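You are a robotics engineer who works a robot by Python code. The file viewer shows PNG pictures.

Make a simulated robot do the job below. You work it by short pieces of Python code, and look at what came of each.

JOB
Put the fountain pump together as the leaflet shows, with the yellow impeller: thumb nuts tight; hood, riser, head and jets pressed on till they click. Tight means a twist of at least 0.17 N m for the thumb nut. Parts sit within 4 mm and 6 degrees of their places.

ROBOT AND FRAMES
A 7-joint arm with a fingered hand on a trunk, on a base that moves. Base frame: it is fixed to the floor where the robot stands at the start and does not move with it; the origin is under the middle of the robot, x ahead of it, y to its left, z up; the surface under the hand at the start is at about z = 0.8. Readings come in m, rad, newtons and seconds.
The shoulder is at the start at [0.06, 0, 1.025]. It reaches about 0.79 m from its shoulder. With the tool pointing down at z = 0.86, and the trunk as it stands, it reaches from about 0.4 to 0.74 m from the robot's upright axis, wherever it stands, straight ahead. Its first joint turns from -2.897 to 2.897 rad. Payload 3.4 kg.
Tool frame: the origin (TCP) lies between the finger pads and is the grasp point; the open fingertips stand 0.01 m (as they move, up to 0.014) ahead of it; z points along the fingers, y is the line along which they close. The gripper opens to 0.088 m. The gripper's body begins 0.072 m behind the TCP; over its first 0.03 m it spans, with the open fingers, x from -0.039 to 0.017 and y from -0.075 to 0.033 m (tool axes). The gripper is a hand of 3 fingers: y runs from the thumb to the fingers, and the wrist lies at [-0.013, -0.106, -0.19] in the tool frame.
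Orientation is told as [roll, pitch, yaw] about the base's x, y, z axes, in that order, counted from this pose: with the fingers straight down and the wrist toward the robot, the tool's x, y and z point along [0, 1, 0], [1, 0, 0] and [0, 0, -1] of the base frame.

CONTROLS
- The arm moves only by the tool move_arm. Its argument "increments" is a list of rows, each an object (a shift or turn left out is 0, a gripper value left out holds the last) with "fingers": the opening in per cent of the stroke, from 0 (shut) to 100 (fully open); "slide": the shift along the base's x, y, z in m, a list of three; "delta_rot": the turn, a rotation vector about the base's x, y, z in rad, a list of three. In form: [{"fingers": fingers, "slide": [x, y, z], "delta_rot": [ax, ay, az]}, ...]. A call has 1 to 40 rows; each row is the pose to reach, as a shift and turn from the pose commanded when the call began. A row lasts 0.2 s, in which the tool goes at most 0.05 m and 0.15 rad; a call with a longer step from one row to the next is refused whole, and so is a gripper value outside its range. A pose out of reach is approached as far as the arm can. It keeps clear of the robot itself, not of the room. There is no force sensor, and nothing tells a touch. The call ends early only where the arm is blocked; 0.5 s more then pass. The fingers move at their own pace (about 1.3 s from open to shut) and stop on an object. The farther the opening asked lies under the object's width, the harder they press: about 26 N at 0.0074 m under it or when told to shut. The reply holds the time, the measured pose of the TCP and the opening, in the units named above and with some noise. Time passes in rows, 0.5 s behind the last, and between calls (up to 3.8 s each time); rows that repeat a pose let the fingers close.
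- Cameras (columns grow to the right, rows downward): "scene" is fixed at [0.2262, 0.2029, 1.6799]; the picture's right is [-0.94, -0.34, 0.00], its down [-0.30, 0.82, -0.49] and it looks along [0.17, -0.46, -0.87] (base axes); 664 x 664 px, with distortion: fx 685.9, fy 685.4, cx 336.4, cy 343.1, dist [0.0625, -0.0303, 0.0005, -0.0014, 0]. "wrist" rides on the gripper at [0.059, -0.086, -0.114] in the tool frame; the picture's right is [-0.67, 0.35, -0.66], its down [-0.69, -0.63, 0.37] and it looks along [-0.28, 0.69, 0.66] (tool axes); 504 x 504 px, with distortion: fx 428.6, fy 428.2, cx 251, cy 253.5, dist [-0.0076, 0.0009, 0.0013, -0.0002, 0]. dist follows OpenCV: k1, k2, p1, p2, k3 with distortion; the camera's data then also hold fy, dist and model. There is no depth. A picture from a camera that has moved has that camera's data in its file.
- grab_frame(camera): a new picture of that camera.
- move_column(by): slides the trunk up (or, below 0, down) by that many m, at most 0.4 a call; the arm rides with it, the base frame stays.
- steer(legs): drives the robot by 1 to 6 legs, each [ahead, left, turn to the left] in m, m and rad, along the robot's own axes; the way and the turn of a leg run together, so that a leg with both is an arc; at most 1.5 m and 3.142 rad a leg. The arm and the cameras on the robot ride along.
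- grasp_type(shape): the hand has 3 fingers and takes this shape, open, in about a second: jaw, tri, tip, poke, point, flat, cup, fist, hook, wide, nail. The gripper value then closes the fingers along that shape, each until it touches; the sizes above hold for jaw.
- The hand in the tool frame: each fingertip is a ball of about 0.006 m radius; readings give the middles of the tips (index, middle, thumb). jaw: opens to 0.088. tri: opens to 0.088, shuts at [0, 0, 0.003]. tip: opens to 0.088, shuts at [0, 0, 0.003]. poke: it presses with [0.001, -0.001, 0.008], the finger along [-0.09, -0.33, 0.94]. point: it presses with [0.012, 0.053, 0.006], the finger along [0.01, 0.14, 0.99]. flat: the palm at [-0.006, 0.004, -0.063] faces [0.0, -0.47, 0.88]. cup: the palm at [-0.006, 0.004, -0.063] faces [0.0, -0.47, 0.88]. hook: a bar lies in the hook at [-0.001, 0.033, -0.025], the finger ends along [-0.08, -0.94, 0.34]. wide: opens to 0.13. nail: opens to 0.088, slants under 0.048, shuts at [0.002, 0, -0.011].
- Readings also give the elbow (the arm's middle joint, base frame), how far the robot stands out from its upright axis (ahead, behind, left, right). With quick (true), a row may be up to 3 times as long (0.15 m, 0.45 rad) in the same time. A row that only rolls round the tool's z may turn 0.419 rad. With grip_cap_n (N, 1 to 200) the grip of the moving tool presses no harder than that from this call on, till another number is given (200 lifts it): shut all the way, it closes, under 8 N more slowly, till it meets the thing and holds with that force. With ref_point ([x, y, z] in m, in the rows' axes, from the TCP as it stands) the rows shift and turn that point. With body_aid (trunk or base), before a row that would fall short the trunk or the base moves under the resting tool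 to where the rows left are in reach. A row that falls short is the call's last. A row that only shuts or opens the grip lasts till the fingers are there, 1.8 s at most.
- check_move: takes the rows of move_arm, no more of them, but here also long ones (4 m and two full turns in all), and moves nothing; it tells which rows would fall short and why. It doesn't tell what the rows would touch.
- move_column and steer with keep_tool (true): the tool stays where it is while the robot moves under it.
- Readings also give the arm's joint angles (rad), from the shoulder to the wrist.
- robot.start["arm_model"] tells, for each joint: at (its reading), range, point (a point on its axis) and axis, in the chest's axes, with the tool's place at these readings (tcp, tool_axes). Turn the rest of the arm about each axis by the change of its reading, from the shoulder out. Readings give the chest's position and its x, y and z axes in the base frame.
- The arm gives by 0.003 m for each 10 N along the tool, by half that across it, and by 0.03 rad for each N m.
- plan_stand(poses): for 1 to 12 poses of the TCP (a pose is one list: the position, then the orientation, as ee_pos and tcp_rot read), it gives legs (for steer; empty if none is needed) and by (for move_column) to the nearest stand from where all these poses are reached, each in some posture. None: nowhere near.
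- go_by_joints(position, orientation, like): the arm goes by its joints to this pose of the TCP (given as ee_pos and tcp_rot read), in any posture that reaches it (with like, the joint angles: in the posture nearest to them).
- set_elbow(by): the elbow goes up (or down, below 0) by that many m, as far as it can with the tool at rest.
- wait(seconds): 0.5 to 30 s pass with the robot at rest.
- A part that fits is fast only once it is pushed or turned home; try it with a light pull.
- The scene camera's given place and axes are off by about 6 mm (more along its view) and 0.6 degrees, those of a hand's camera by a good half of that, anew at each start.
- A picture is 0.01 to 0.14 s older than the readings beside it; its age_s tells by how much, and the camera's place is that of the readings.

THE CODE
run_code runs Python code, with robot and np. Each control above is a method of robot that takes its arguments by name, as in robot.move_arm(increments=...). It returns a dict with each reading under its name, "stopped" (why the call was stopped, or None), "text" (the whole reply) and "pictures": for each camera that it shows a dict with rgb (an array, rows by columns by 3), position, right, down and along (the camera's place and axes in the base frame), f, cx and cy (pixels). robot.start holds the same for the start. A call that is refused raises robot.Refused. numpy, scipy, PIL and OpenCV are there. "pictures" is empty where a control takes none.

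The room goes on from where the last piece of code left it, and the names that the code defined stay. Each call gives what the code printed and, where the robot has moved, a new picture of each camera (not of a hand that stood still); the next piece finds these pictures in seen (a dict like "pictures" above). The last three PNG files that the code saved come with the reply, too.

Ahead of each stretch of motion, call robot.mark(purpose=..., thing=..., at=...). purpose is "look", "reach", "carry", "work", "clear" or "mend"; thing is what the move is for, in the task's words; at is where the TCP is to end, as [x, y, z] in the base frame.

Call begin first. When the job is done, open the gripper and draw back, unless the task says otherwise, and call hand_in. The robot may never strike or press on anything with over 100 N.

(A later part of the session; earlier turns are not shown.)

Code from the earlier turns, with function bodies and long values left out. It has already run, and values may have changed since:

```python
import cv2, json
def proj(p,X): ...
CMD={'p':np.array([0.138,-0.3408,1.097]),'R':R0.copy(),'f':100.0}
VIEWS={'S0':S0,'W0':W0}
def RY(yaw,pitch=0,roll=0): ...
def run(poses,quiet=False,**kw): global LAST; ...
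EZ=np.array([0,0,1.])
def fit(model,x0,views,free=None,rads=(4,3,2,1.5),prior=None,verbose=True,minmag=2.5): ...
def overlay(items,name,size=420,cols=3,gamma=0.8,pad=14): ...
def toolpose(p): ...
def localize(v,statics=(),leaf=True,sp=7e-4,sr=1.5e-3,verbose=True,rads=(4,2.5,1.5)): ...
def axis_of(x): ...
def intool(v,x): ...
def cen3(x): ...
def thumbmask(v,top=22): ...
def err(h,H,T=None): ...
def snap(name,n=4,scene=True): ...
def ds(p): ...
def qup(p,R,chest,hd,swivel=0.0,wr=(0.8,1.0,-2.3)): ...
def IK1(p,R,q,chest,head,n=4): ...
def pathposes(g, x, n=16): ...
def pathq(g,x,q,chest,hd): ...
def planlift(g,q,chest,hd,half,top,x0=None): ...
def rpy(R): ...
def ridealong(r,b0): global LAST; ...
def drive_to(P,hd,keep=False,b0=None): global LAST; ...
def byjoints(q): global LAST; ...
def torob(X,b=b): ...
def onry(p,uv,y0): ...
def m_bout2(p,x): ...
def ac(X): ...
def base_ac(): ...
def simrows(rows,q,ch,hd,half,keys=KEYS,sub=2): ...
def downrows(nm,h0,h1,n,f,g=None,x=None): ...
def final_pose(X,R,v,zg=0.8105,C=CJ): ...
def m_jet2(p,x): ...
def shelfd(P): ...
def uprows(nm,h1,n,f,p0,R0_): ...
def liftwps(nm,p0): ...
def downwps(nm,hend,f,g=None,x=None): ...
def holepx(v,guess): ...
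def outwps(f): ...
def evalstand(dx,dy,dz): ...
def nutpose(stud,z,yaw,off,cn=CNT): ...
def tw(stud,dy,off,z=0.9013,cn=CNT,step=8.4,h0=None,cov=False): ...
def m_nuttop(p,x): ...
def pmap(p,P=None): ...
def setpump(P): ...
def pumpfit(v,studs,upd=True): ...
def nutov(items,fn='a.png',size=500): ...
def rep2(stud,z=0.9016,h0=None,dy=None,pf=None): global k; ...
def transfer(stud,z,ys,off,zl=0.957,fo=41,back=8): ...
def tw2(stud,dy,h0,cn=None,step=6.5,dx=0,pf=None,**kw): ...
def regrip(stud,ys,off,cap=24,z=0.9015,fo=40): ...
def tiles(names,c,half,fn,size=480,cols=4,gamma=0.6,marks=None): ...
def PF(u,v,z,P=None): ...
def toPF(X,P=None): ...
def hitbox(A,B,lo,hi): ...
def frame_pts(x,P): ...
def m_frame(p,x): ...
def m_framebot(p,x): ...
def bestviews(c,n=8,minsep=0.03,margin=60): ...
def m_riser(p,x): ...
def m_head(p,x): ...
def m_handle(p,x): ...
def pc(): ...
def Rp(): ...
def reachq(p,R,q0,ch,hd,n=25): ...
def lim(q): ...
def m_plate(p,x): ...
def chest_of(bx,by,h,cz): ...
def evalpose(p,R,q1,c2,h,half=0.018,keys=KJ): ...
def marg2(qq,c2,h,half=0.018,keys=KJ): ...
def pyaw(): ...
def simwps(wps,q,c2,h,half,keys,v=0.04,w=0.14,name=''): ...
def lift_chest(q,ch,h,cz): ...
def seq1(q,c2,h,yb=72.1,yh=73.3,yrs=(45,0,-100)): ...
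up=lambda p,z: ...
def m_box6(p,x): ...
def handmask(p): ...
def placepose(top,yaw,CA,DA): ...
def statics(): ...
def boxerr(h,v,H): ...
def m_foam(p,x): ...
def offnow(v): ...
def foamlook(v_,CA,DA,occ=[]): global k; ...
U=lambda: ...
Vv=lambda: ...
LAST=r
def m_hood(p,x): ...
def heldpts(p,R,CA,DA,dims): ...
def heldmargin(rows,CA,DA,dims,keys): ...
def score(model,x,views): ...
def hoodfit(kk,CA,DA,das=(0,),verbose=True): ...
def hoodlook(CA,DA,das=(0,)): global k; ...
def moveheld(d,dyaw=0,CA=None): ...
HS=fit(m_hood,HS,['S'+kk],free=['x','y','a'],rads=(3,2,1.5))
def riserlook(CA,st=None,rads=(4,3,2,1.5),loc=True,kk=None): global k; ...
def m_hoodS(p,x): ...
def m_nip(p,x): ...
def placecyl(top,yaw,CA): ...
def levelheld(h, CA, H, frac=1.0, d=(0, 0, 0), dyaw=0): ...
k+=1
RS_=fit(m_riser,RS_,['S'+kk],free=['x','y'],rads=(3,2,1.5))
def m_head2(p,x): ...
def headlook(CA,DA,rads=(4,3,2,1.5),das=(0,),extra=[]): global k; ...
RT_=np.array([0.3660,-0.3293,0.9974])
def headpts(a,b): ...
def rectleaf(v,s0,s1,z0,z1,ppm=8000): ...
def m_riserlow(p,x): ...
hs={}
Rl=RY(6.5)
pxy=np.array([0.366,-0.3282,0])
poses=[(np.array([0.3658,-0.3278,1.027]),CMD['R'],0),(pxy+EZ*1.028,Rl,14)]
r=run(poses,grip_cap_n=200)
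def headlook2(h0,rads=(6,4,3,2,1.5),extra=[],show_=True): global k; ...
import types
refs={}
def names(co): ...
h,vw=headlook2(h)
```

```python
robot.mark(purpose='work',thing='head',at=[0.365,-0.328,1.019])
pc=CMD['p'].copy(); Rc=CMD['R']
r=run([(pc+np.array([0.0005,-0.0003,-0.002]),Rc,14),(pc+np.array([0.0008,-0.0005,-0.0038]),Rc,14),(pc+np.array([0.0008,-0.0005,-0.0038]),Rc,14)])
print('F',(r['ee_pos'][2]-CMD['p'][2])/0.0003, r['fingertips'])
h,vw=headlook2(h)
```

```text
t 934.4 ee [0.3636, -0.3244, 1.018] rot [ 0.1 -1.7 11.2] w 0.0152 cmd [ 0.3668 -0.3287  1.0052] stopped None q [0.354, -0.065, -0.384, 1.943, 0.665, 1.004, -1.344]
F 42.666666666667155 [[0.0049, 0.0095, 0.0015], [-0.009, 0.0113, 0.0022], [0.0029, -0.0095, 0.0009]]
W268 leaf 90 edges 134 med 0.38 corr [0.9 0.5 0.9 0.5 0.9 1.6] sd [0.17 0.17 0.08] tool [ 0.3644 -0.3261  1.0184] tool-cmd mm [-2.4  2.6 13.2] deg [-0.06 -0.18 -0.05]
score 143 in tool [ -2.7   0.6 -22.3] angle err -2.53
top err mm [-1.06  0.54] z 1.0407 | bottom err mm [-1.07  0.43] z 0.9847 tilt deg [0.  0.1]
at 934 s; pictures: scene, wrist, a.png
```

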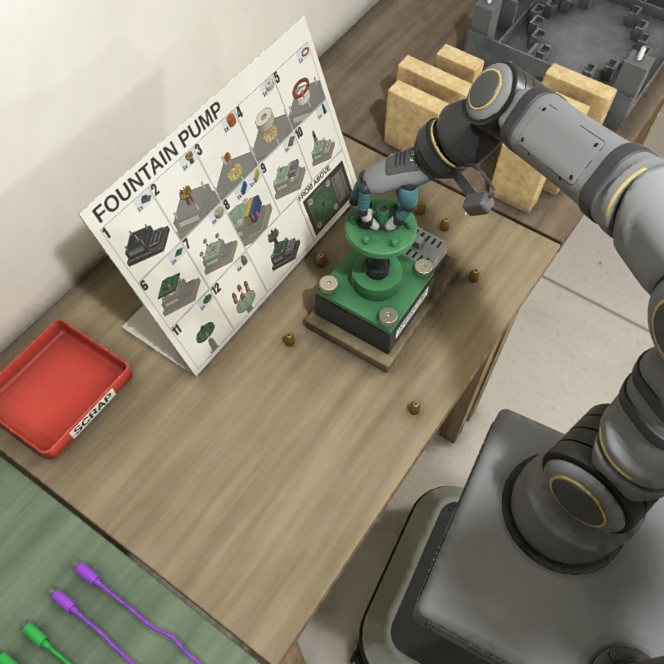

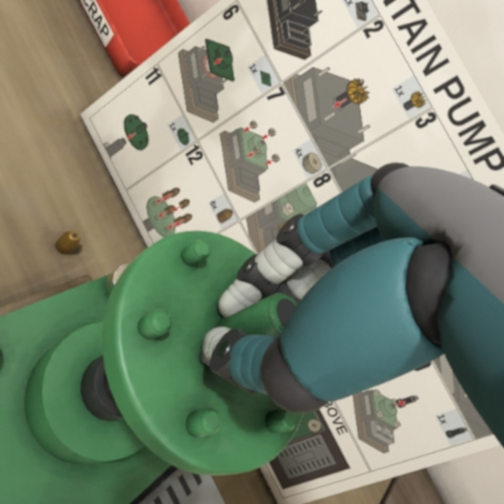

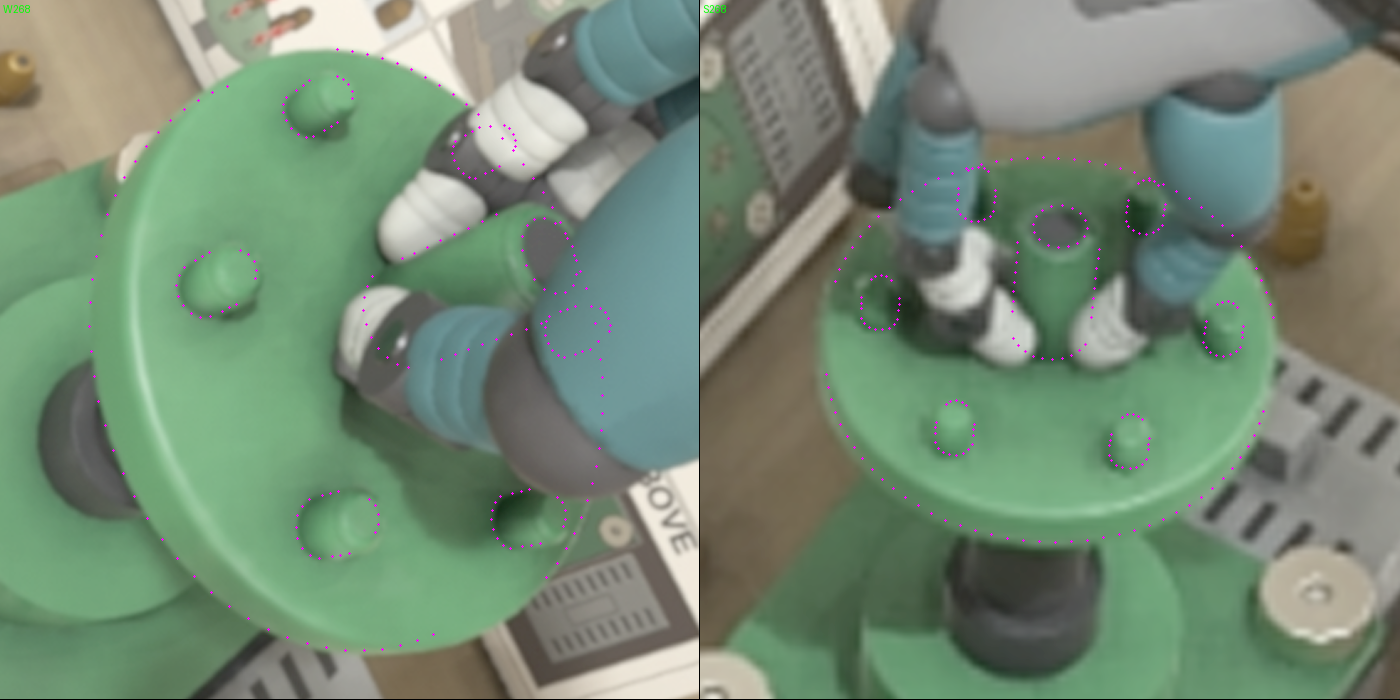

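```python
robot.mark(purpose='work',thing='head',at=[0.365,-0.328,1.025])
pc=np.array([0.3662,-0.3283,1.0235]); Rc=CMD['R']
r=run([(np.array([0.3665,-0.3285,1.015]),Rc,14),(pc,Rc,14),(pc,Rc,0)],grip_cap_n=11,quiet=True)
z_rest=r['ee_pos'][2]; print('rest',r['ee_pos'],r['gripper_width'],r['fingertips'])
r=run([(pc+EZ*0.002,Rc,0),(pc+EZ*0.0042,Rc,0),(pc+EZ*0.0042,Rc,0)])
print('F',(r['ee_pos'][2]-CMD['p'][2])/0.0003, r['fingertips'])
h,vw=headlook2(h)
```

```text
rest [0.363, -0.3256, 1.0218] 0.0128 [[0.0049, 0.0095, 0.0015], [-0.0097, 0.0118, 0.0035], [0.0033, -0.0093, 0.0012]]
t 936.2 ee [0.366, -0.3247, 1.0235] rot [ 0.2 -1.2 11.2] w 0.0117 cmd [ 0.3662 -0.3283  1.0277] stopped None q [0.354, -0.079, -0.38, 1.929, 0.646, 1.023, -1.318]
F -13.99999999999994 [[0.0045, 0.0083, 0.002], [-0.0091, 0.0109, 0.003], [0.0033, -0.0093, 0.0012]]
W269 leaf 90 edges 123 med 0.38 corr [ 0.1  0.2 -0.  -0.8  1.5 -0.1] sd [0.17 0.18 0.08] tool [ 0.3658 -0.326   1.0245] tool-cmd mm [-0.4  2.3 -3.2] deg [0.04 0.18 0.01]
score 148 in tool [ -5.    0.4 -16.6] angle err -2.41
top err mm [ 0.83 -1.65] z 1.0411 | bottom err mm [-0.98  0.61] z 0.9852 tilt deg [ 1.9 -2.3]
at 936 s; pictures: scene, wrist, a.png
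```

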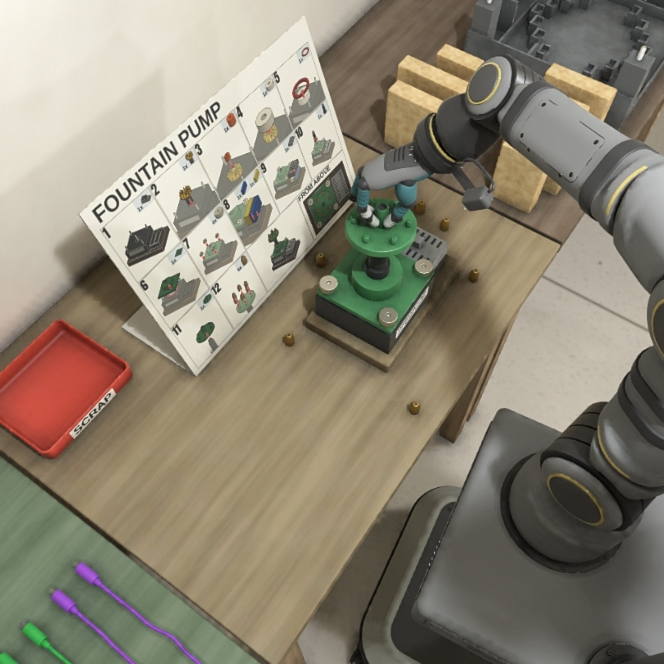

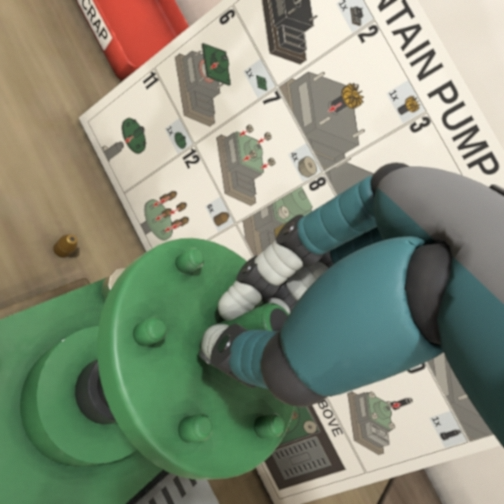

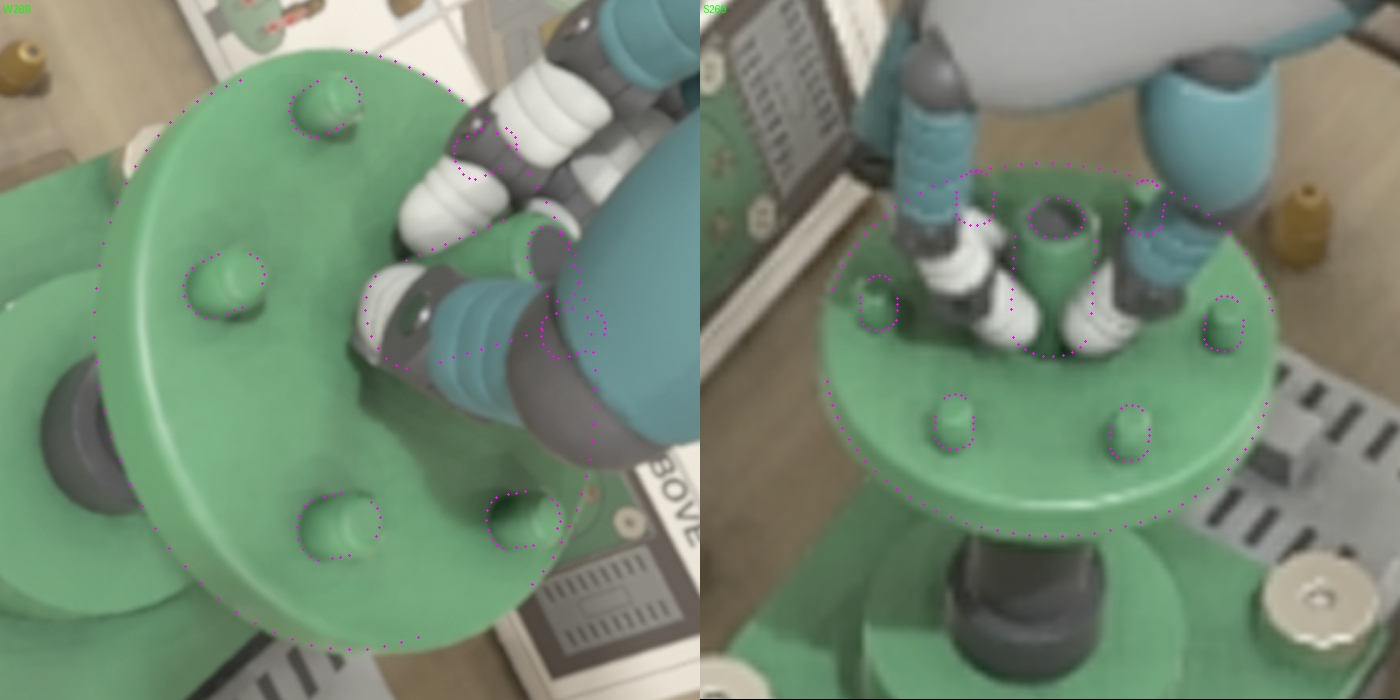

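```python
for kk in range(249,258):
    v='W%d'%kk; p=VIEWS[v]; t,Rt=toolpose(p); print(kk,p['rd']['t'],np.round(t,4))
tiles(['S%d'%i for i in (252,253,254,255,256,265,268,269)],np.array([0.366,-0.3293,0.925]),0.03,'a.png',size=450,cols=4,gamma=0.6)
print(HS)
```

```text
249 896.9 [ 0.3442 -0.4185  0.8849]
250 900.6 [ 0.2398 -0.3272  0.85  ]
251 903.4 [ 0.241  -0.3283  0.8849]
252 905.9 [ 0.3679 -0.3271  0.9833]
253 907.4 [ 0.3671 -0.3274  0.9663]
254 908.8 [ 0.3672 -0.3262  0.9612]
255 909.7 [ 0.3671 -0.3265  0.9628]
256 914.3 [0.3578 0.0497 0.8444]
257 917.5 [0.3576 0.0454 0.8755]
{'la': np.float64(0.09913205449853713), 'lb': np.float64(0.058544215838211934), 'h': 0.0248, 'pitch': np.float64(0.009958915879931625), 'sw': np.float64(0.0037732233370834194), 's0': np.float64(0.011995496915321119), 's1': np.float64(0.02477021110810257), 'vis': {140079915072192: [np.False_, np.False_, np.True_, np.True_], ('o', 140079915072192): array([False,  True,  True,  True,  True,  True,  True, False, False, False, False, False, False, False,  True,  True,  True,  True,  True,  True,  True,
        True,  True,  True,  True,  True,  True,  True,  True,  True,  True,  True,  True,  True,  True,  True,  True,  True,  True, False, False,  True,
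        True,  True,  True, False, False, False,  True,  True,  True,  True,  True,  True,  True, False, False, False, False, False, False, False, False,
       False, False, False, False, False, False, False, False, False, False, False, False, False, False, False, False, False, False, False, False, False,
       False, False, False, False, False, False, False, False, False, False, False, False, False, False, False, False, False, False,  True,  True,  True,
        True,  True,  True,  True,  True,  True,  True,  True,  True,  True,  True,  True,  True,  True,  True,  True,  True,  True,  True,  True,  True,
       False, False,  True, False, False,  True,  True, False, False, False,  True, False, False,  True,  True, False, False, False,  True, False, False,
        True,  True, False, False, False,  True, False, False,  True,  True, False,  True,  True,  True,  True,  True,  True,  True,  True,  True,  True,
        True,  True,  True,  True,  True,  True, False, False, False, False, False, False, False,  True, False, False, False, False, False, False, False,
        True,  True,  True,  True,  True,  True,  True, False,  True,  True,  True,  True,  True,  True,  True, False,  True,  True,  True,  True,  True,
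        True,  True, False,  True,  True,  True,  True,  True,  True,  True, False,  True,  True,  True,  True,  True,  True,  True, False,  True,  True,
        True,  True,  True,  True,  True,  True,  True,  True,  True,  True,  True,  True,  True,  True,  True])}, 'atpump': True, 'x': np.float64(0.3451122996770897), 'y': np.float64(-0.4237829022963012), 'z': np.float64(0.8738723689025321), 'a': np.float64(-0.2557413320781589), 'tx': np.float64(0.00796536074012032), 'ty': np.float64(0.004112051556391173)}
at 936 s; pictures: a.png
```

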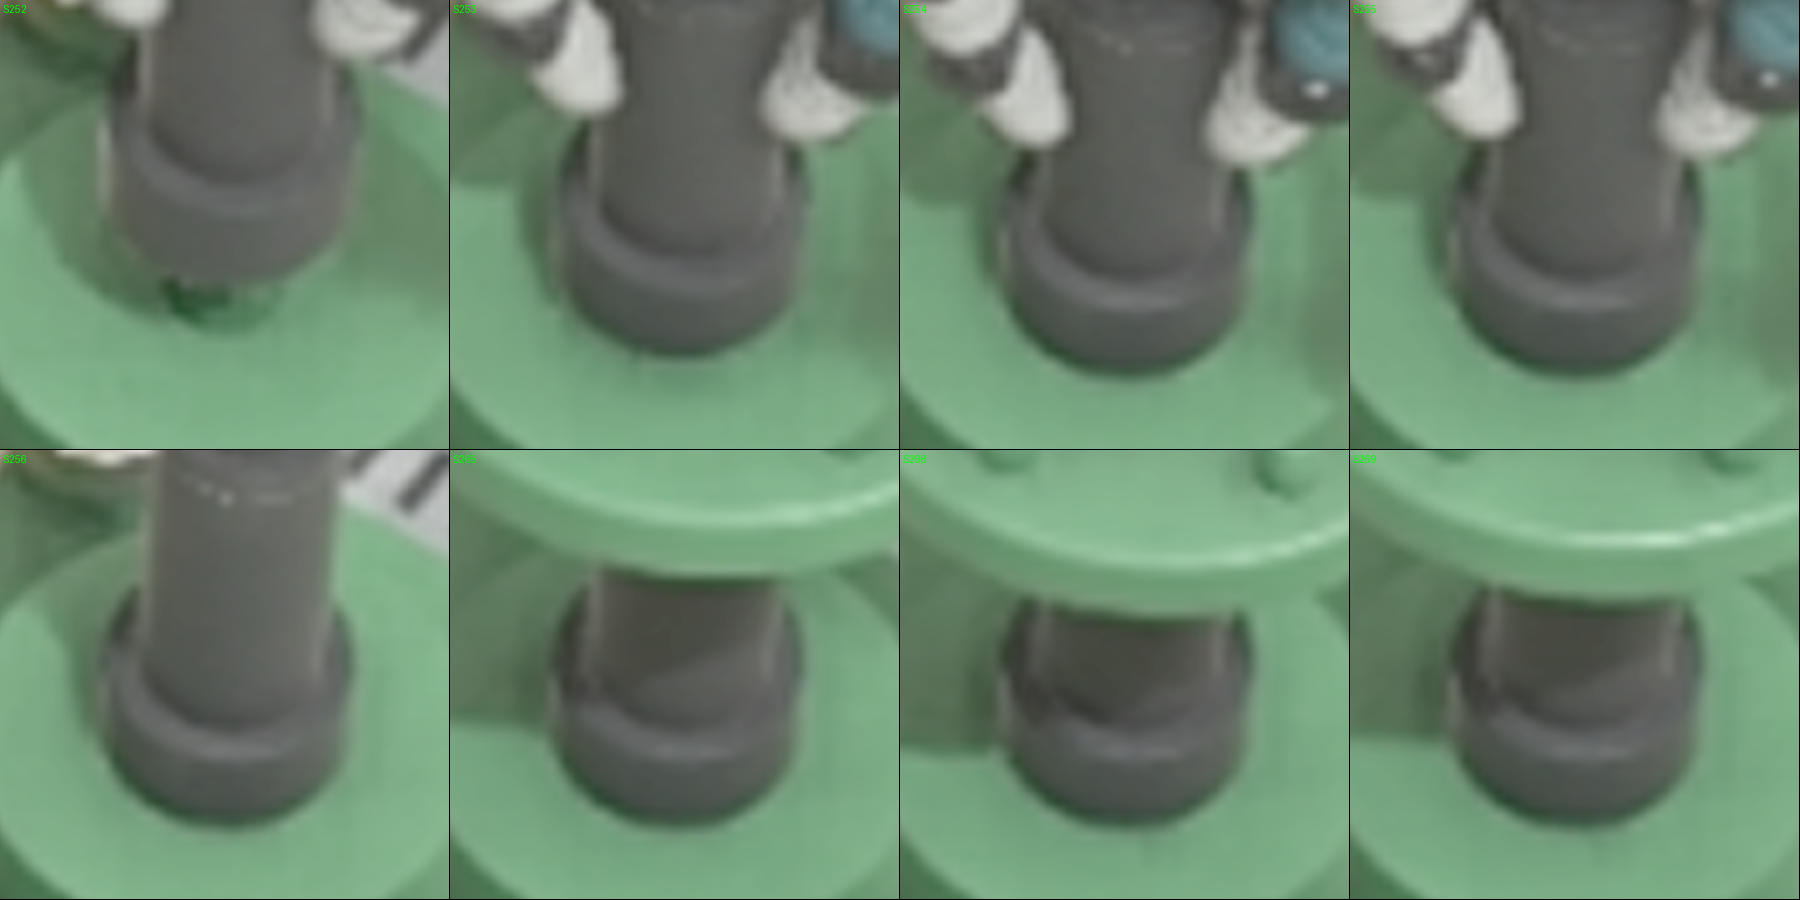

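```python
robot.mark(purpose='clear',thing='head',at=[0.365,-0.328,1.028])
r=run([(CMD['p']+np.array([0,-0.001,0]),CMD['R'],29)])
print(r['fingertips'])
h,vw=headlook2(h)
```

```text
t 937.0 ee [0.3649, -0.3257, 1.0278] rot [ 0.  -1.4 11.3] w 0.0151 cmd [ 0.3662 -0.3293  1.0277] stopped None q [0.354, -0.077, -0.382, 1.92, 0.646, 1.026, -1.318]
[[0.0053, 0.011, 0.0024], [-0.0101, 0.0139, 0.0042], [0.0042, -0.0121, 0.0018]]
W270 leaf 90 edges 130 med 0.38 corr [ 1.   0.3  1.1 -0.8  1.  -0.2] sd [0.17 0.18 0.08] tool [ 0.366  -0.3275  1.0276] tool-cmd mm [-0.2  1.8 -0.1] deg [-0.11 -0.05 -0.06]
score 146 in tool [ -3.7   0.5 -13.3] angle err -2.36
top err mm [ 0.85 -1.78] z 1.0409 | bottom err mm [-0.84  0.65] z 0.985 tilt deg [ 1.7 -2.5]
at 937 s; pictures: scene, wrist, a.png
```

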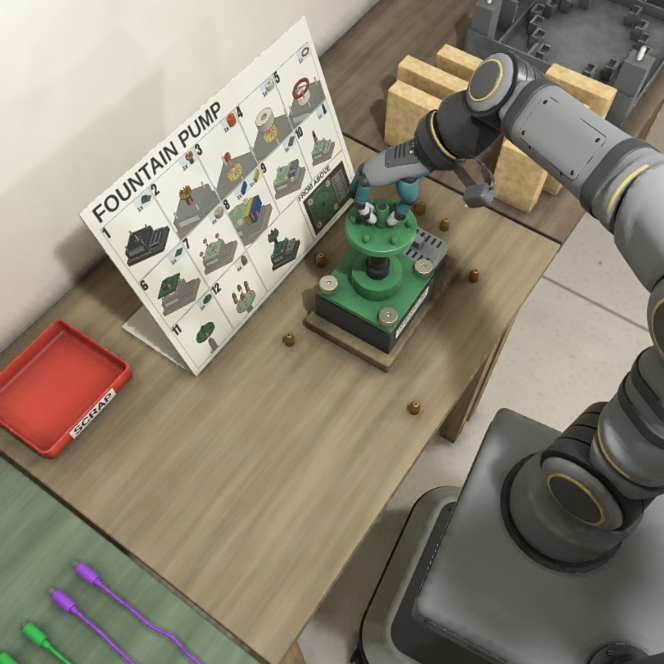

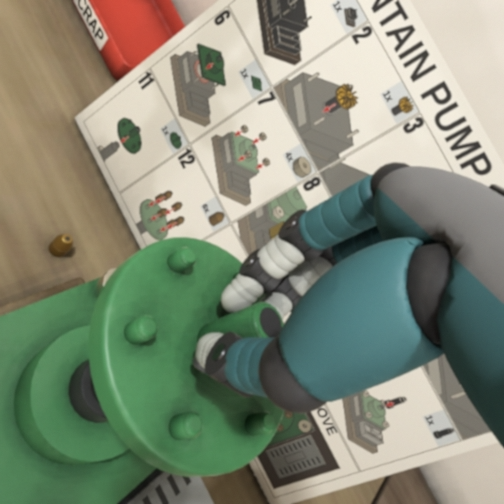

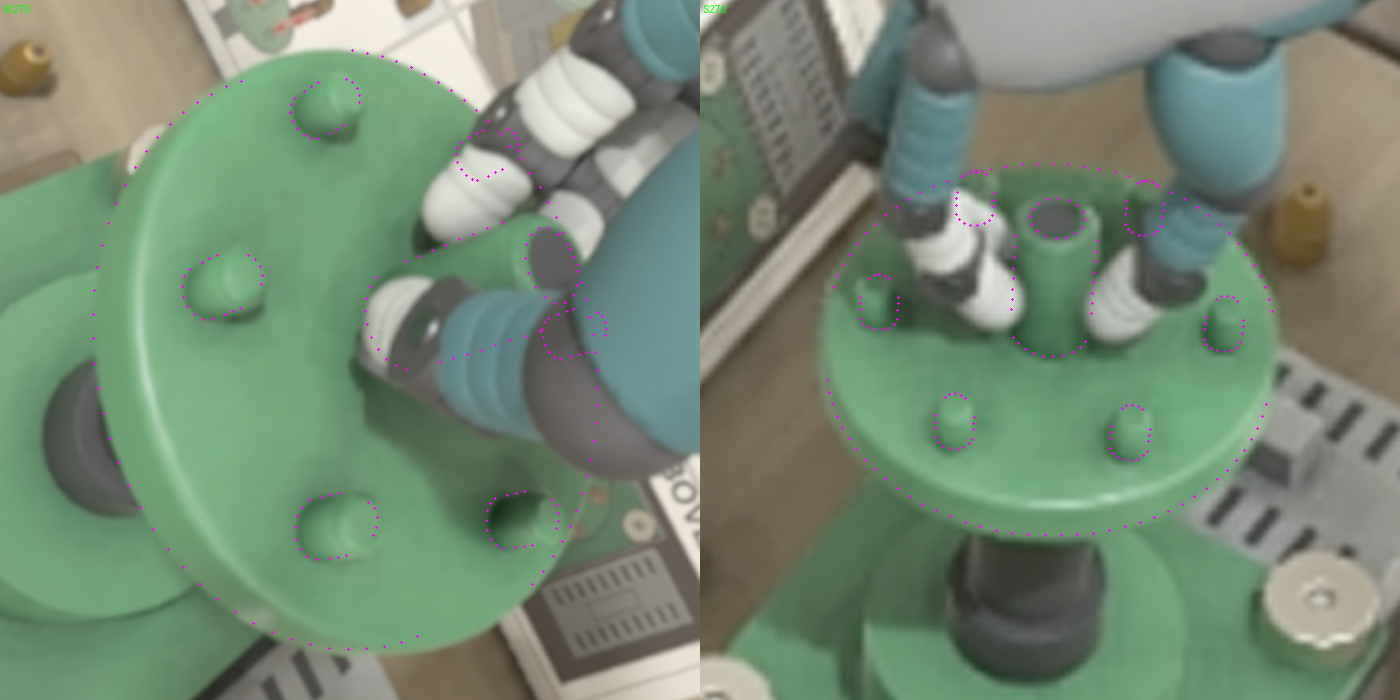

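```python
h,vw=headlook2(h); rd=VIEWS[vw]['rd']; print(rd['t'],rd['gripper_width'],rd['fingertips'])
```

```text
W271 leaf 90 edges 130 med 0.38 corr [ 1.3  0.4  1.  -0.4  0.7 -0.4] sd [0.17 0.18 0.08] tool [ 0.3659 -0.328   1.0277] tool-cmd mm [-0.3  1.3  0. ] deg [-0.12 -0.04 -0.09]
score 147 in tool [ -3.1   0.6 -13.3] angle err -2.42
top err mm [ 0.82 -1.67] z 1.041 | bottom err mm [-0.98  0.77] z 0.9851 tilt deg [ 1.8 -2.5]
937.0 0.0151 [[0.0053, 0.011, 0.0024], [-0.0101, 0.0139, 0.0042], [0.0042, -0.0121, 0.0018]]
at 937 s; pictures: a.png
```

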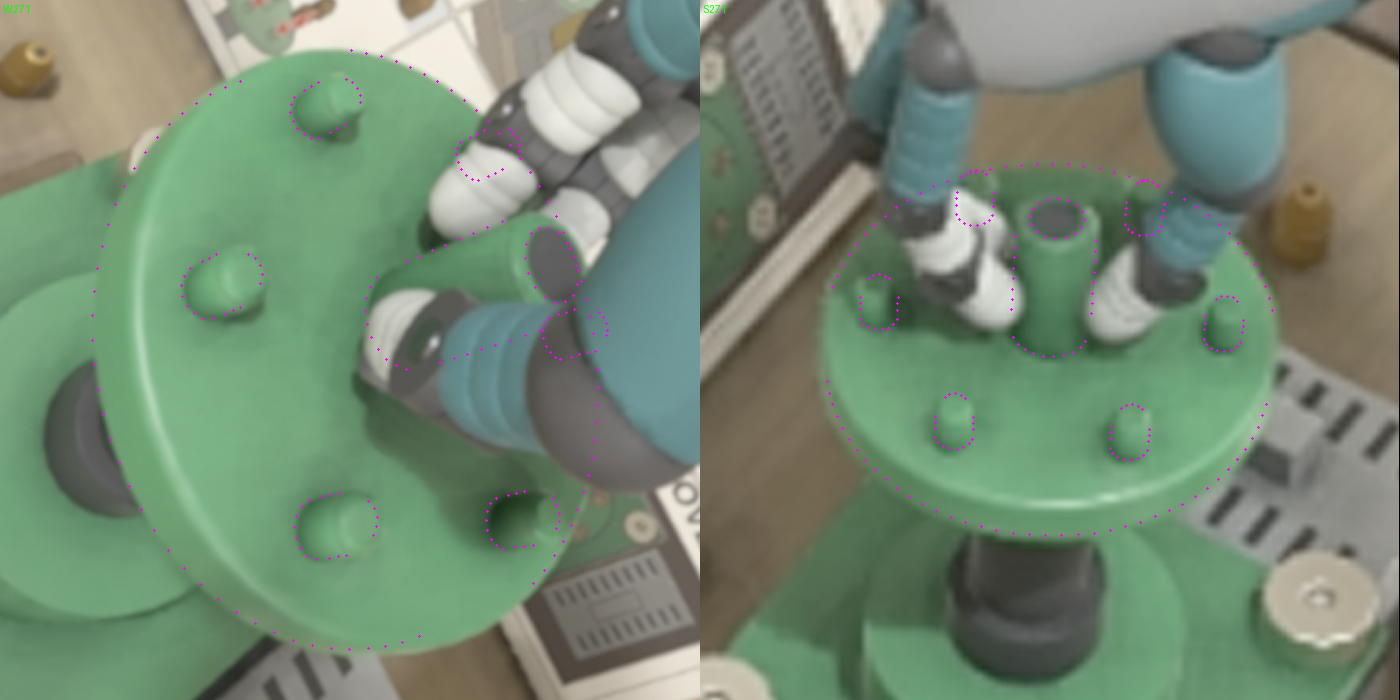

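```python
r=robot.wait(seconds=0.5); LAST=r; print(r['t'],r['gripper_width'],r['fingertips'])
h,vw=headlook2(h)
```

```text
937.7 0.0245 [[0.0044, 0.0193, 0.003], [-0.0096, 0.0183, 0.0036], [0.0005, -0.0194, 0.0032]]
W272 leaf 90 edges 131 med 0.39 corr [ 1.3  0.4  1.  -0.3  1.  -0.3] sd [0.17 0.18 0.08] tool [ 0.3659 -0.3281  1.0274] tool-cmd mm [-0.3  1.2 -0.3] deg [-0.1  -0.01 -0.07]
score 162 in tool [ -2.8   0.6 -13.6] angle err -2.28
top err mm [ 0.74 -1.56] z 1.041 | bottom err mm [-0.99  0.84] z 0.9851 tilt deg [ 1.8 -2.5]
at 938 s; pictures: scene, wrist, a.png
```

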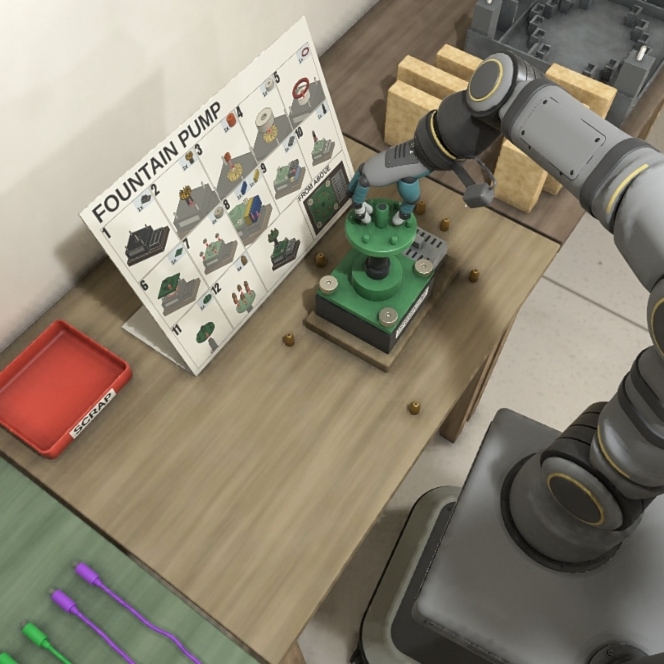

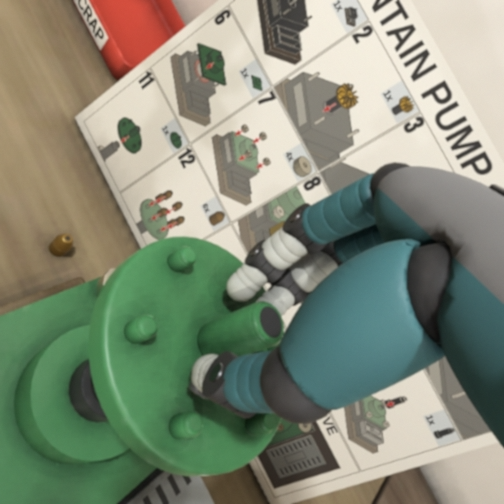

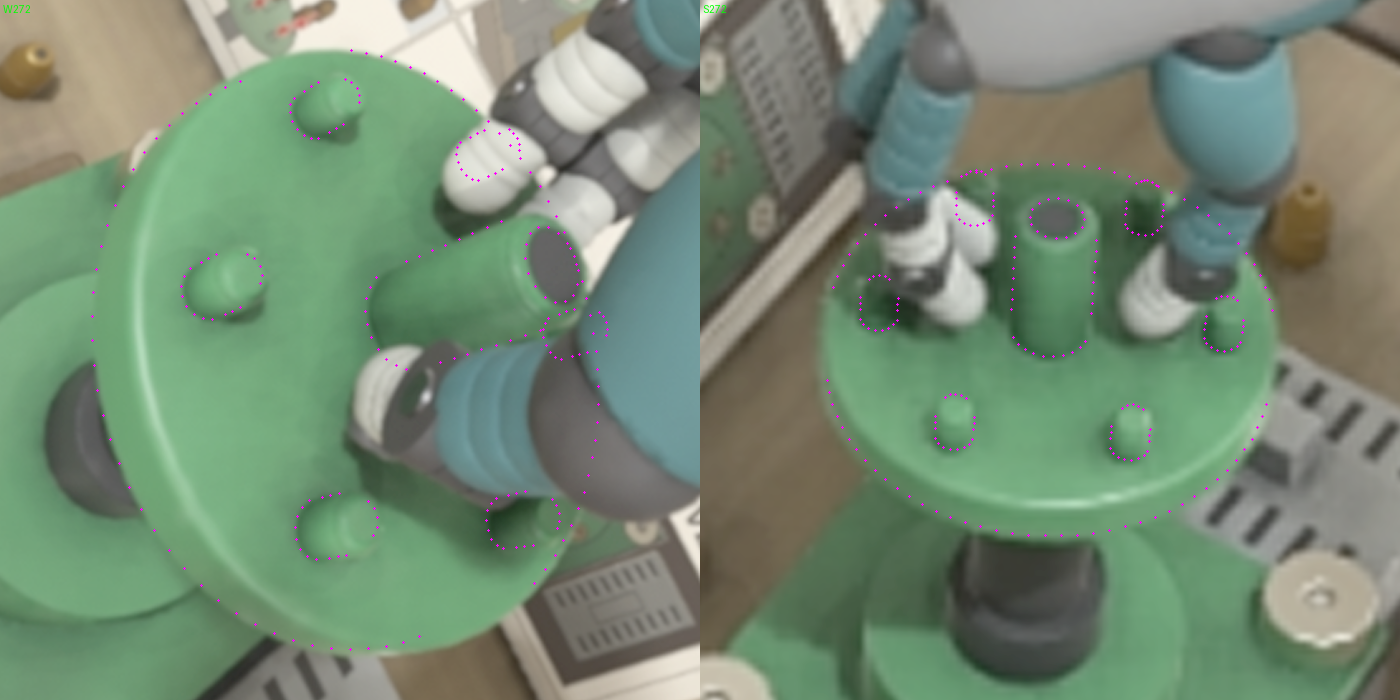

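```python
RR={kk:None for kk in (252,253,254,255)}
for kk,dz in ((252,0.022),(253,0.005),(254,0),(255,0)):
    x=dict(RS_); x['z']+=dz; vs=['W%d'%kk,'S%d'%kk]
    x=fit(m_riser,x,vs,free=['x','y','z','tx','ty'],rads=(5,3,2,1.5),prior={'z':(x['z'],0.002),'tx':(0,0.05),'ty':(0,0.05)},minmag=1.5,verbose=False); RR[kk]=x
    print(kk,round(score(m_riser,x,vs)),end=' '); err(x,0.0833,RT_)
# scene only, same camera: direct picture comparison of the riser's top
tiles(['S%d'%i for i in (253,254,255,256)],np.array([0.366,-0.3293,0.99]),0.022,'a.png',size=450,cols=4,gamma=0.6,marks=np.array([[0.366,-0.3293,0.9974],[0.366,-0.3293,0.984]]))
for kk in range(244,251): 
    p=VIEWS['W%d'%kk]; print(kk,p['rd']['t'],np.round(toolpose(p)[0],4))
tiles(['S%d'%i for i in (247,248,249,250)],np.array([HS['x'],HS['y'],0.87]),0.065,'b.png',size=450,cols=4,gamma=0.6)
```

```text
252 92 top err mm [ 1.11 -1.38] z 1.0187 | bottom err mm [0.22 0.31] z 0.9354 tilt deg [ 0.6 -1.2]
253 95 top err mm [ 0.01 -1.07] z 1.0014 | bottom err mm [-0.43 -0.56] z 0.9181 tilt deg [ 0.3 -0.3]
254 98 top err mm [ 0.24 -0.17] z 0.9975 | bottom err mm [-0.22  0.03] z 0.9142 tilt deg [ 0.3 -0.1]
255 98 top err mm [ 0.38 -0.24] z 0.9973 | bottom err mm [-0.15 -0.01] z 0.914 tilt deg [ 0.4 -0.2]
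244 890.8 [ 0.3447 -0.4197  0.9075]
245 892.1 [ 0.3433 -0.4185  0.9049]
246 893.5 [ 0.3446 -0.419   0.8941]
247 894.7 [ 0.3445 -0.4184  0.8851]
248 896.0 [ 0.344  -0.4189  0.8843]
249 896.9 [ 0.3442 -0.4185  0.8849]
250 900.6 [ 0.2398 -0.3272  0.85  ]
at 938 s; pictures: a.png, b.png
```

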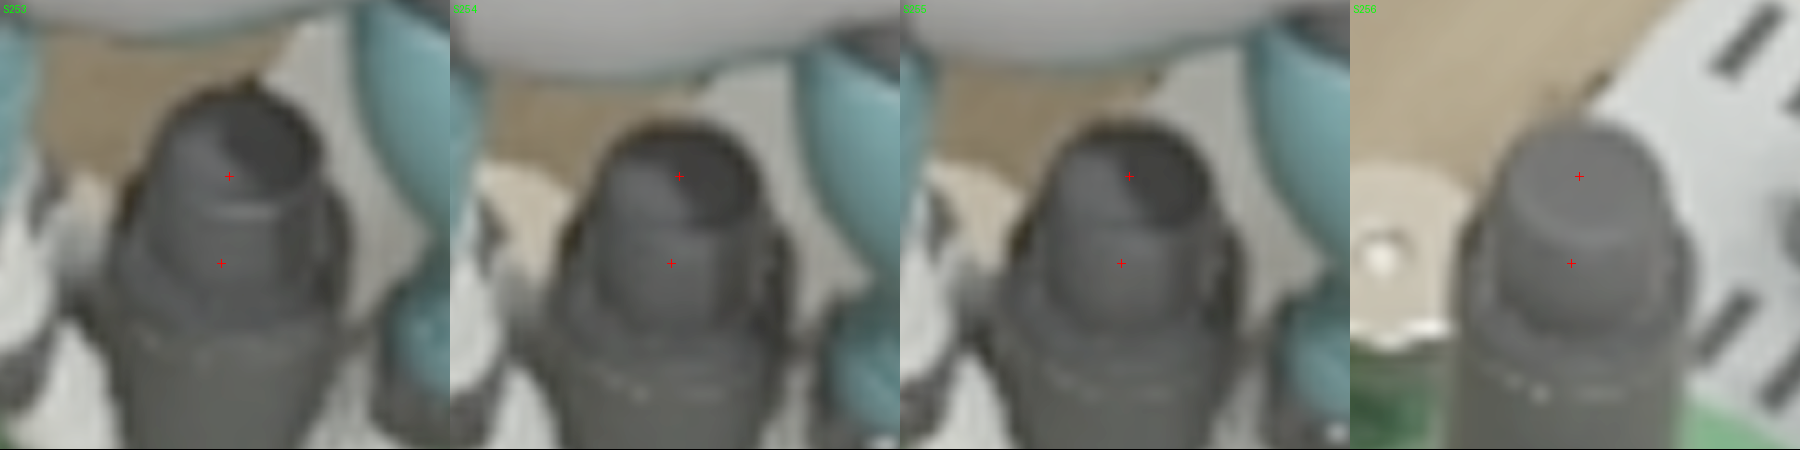

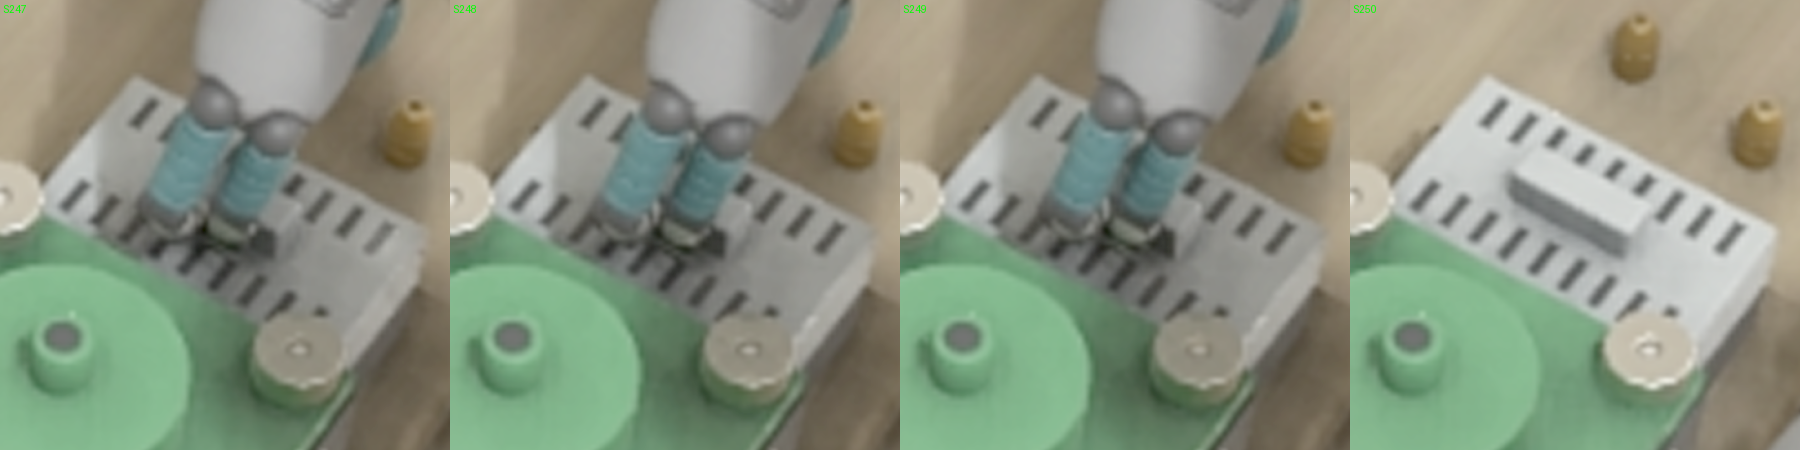

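```python
robot.mark(purpose='work',thing='head',at=[0.365,-0.328,1.018])
Rl=RY(11.3,0.0)
pxy=np.array([0.3662,-0.3295,0])
poses=[(pxy+EZ*1.024,Rl,20)]
for z,dx in [(1.020,0),(1.016,0),(1.012,0.0003),(1.008,0.0006),(1.004,0.0009),(1.001,0.0012),(0.9995,0.0013),(0.9995,0.0013)]:
    poses.append((pxy+np.array([dx,-dx*0.3,z]),Rl,20))
r=run(poses,grip_cap_n=200)
print('F',(r['ee_pos'][2]-CMD['p'][2])/0.0003, r['fingertips'])
h,vw=headlook2(h)
```

```text
t 939.5 ee [0.3656, -0.3262, 1.0192] rot [-0.5 -0.6 10.9] w 0.018 cmd [ 0.3675 -0.3299  0.9995] stopped None q [0.351, -0.056, -0.377, 1.929, 0.641, 0.997, -1.321]
F 65.66666666666684 [[0.0051, 0.011, 0.0022], [-0.0093, 0.0109, 0.0026], [0.0008, -0.0121, 0.0008]]
W273 leaf 90 edges 134 med 0.38 corr [ 0.   0.1  0.6 -0.6  0.9  0.1] sd [0.16 0.17 0.08] tool [ 0.3658 -0.3282  1.0186] tool-cmd mm [-1.7  1.7 19.1] deg [-0.37 -0.52 -0.29]
score 151 in tool [ -0.2  -0.4 -22.3] angle err -2.2
top err mm [-0.72  0.98] z 1.0409 | bottom err mm [-0.99  0.56] z 0.9849 tilt deg [0.3 0.4]
at 940 s; pictures: scene, wrist, a.png
```

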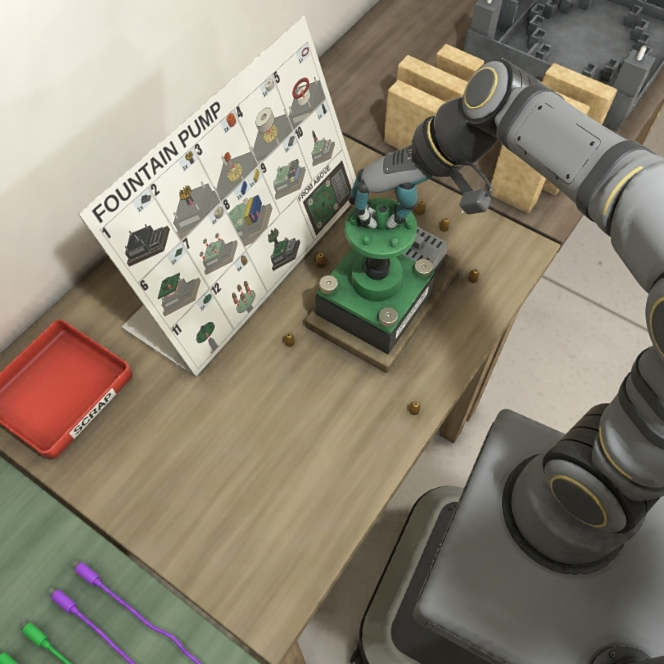

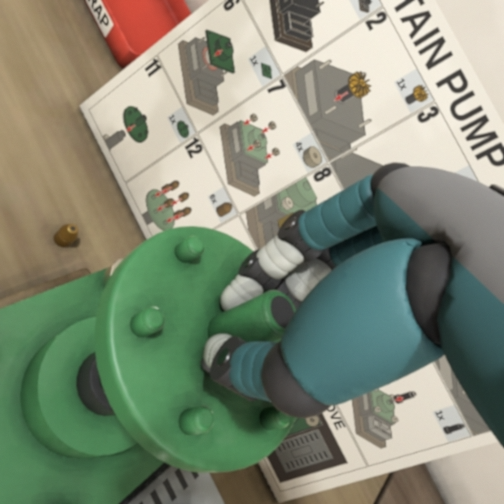

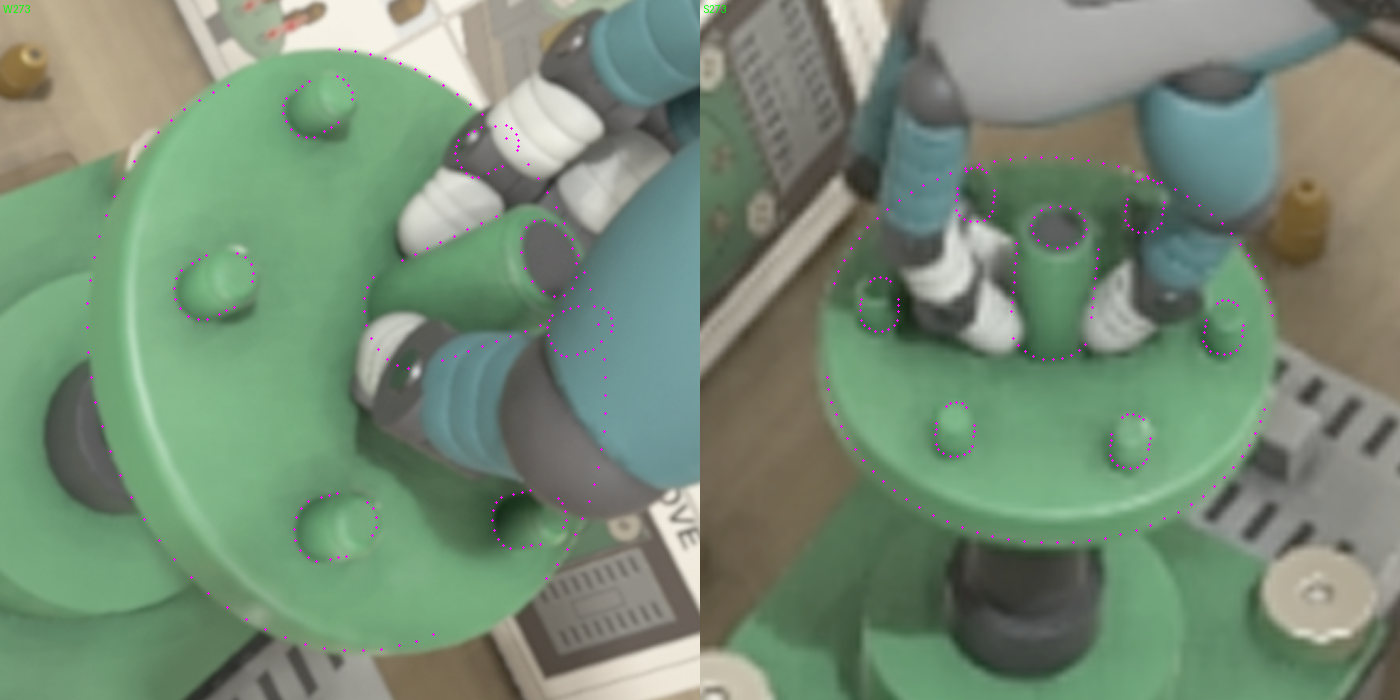

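```python
print([round((np.degrees(hs[i]['a'])-pyaw()-90+30)%60-30,2) for i in sorted(hs)])
robot.mark(purpose='work',thing='head',at=[0.365,-0.328,1.025])
pc=np.array([0.3662,-0.3295,1.0235]); Rc=CMD['R']
r=run([(np.array([0.3668,-0.3297,1.009]),Rc,20),(np.array([0.3663,-0.3295,1.018]),Rc,20),(pc,Rc,20),(pc,Rc,0),(pc,Rc,0)],grip_cap_n=11,quiet=True)
print('rest',r['ee_pos'],r['gripper_width'],r['fingertips'])
r=run([(pc+np.array([0,-0.0008,0.002]),Rc,0),(pc+np.array([0,-0.0016,0.0038]),Rc,0),(pc+np.array([0,-0.0016,0.0038]),Rc,0)])
print('F',(r['ee_pos'][2]-CMD['p'][2])/0.0003, r['fingertips'])
h,vw=headlook2(h)
```

```text
[np.float64(1.06), np.float64(0.25), np.float64(-0.56), np.float64(-0.73), np.float64(-1.16), np.float64(-1.71), np.float64(-1.84), np.float64(0.36)]
rest [0.3652, -0.3274, 1.0246] 0.0134 [[0.0051, 0.0109, 0.0029], [-0.0099, 0.0105, 0.002], [-0.0004, -0.0105, 0.0019]]
t 942.3 ee [0.3637, -0.3275, 1.0263] rot [-0.2  0.1 11.2] w 0.0103 cmd [ 0.3662 -0.3311  1.0273] stopped None q [0.353, -0.07, -0.379, 1.909, 0.618, 1.031, -1.299]
F -3.3333333333337065 [[0.0056, 0.0107, 0.0042], [-0.0087, 0.0092, 0.0035], [-0.0004, -0.0105, 0.0019]]
W274 leaf 90 edges 132 med 0.38 corr [ 0.3  0.3  0.4 -0.5  1.7  0.9] sd [0.17 0.18 0.08] tool [ 0.3651 -0.3291  1.0256] tool-cmd mm [-1.1  2.  -1.7] deg [-0.2   0.12 -0.02]
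score 154 in tool [  0.1   0.3 -15.3] angle err -2.15
top err mm [-0.65  0.43] z 1.041 | bottom err mm [-0.95  0.49] z 0.985 tilt deg [ 0.3 -0.1]
at 942 s; pictures: scene, wrist, a.png
```

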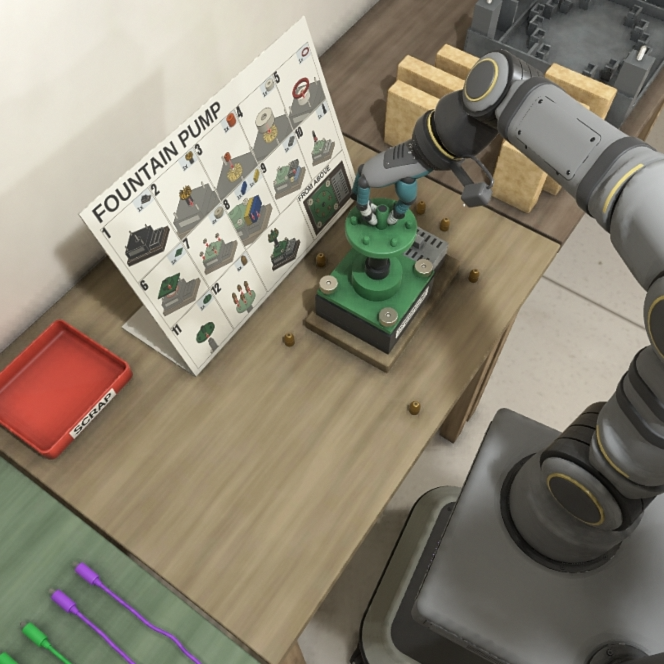

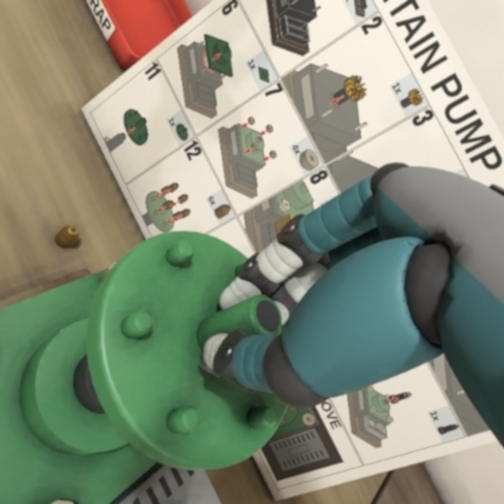

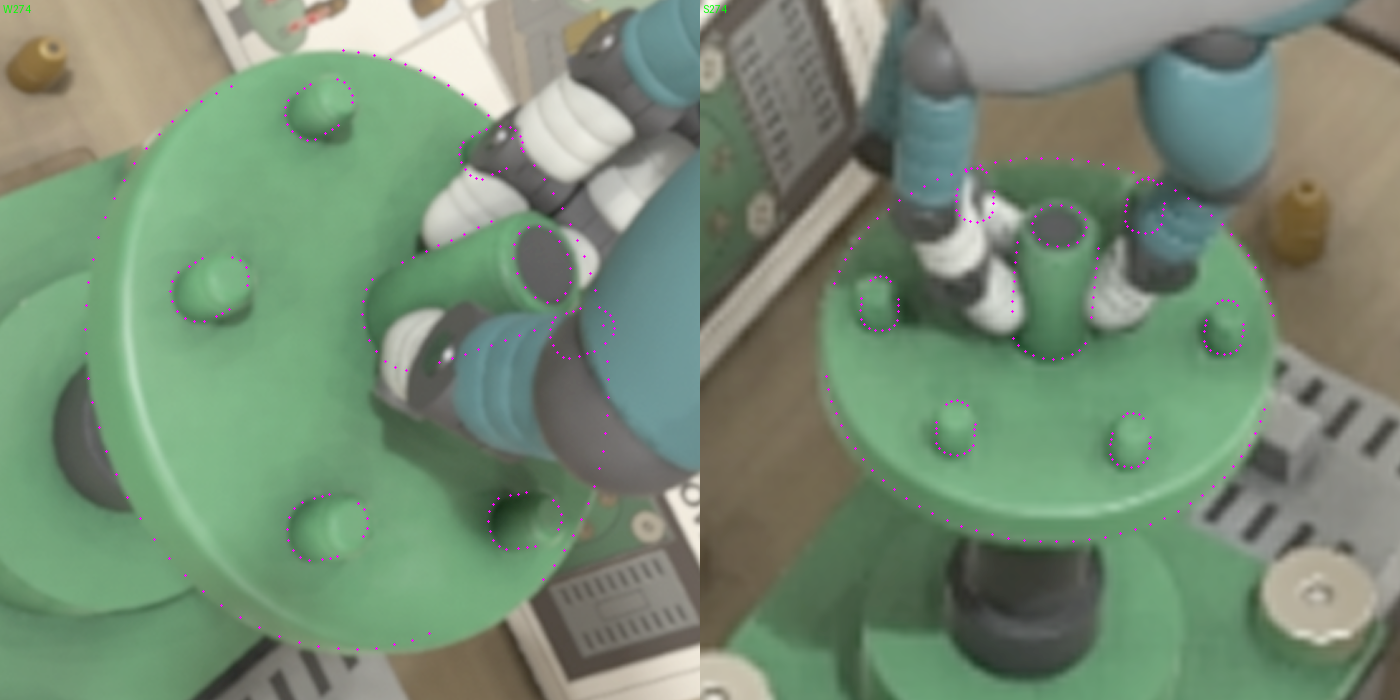

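```python
pc=CMD['p'].copy()
r=run([(pc+np.array([0.0004,-0.001,0.001]),Rc,0),(pc+np.array([0.0008,-0.002,0.002]),Rc,0),(pc+np.array([0.0008,-0.002,0.002]),Rc,0)])
print('F',(r['ee_pos'][2]-CMD['p'][2])/0.0003, r['fingertips'])
h,vw=headlook2(h)
```

```text
t 943.0 ee [0.3656, -0.3292, 1.0263] rot [-0.2  0.2 11.2] w 0.0101 cmd [ 0.367  -0.3331  1.0293] stopped None q [0.354, -0.059, -0.38, 1.895, 0.621, 1.037, -1.3]
F -10.00000000000038 [[0.0054, 0.0111, 0.0026], [-0.0088, 0.0095, 0.0023], [0.0009, -0.0111, 0.0014]]
W275 leaf 90 edges 134 med 0.41 corr [-0.1 -0.1  1.  -0.7  1.1 -0. ] sd [0.18 0.18 0.08] tool [ 0.366  -0.3309  1.0264] tool-cmd mm [-1.   2.2 -2.9] deg [-0.21  0.15 -0.03]
score 153 in tool [  0.1   0.5 -14.8] angle err -1.87
top err mm [ 0.54 -1.33] z 1.0412 | bottom err mm [-1.01  0.71] z 0.9852 tilt deg [ 1.6 -2.1]
at 943 s; pictures: scene, wrist, a.png
```

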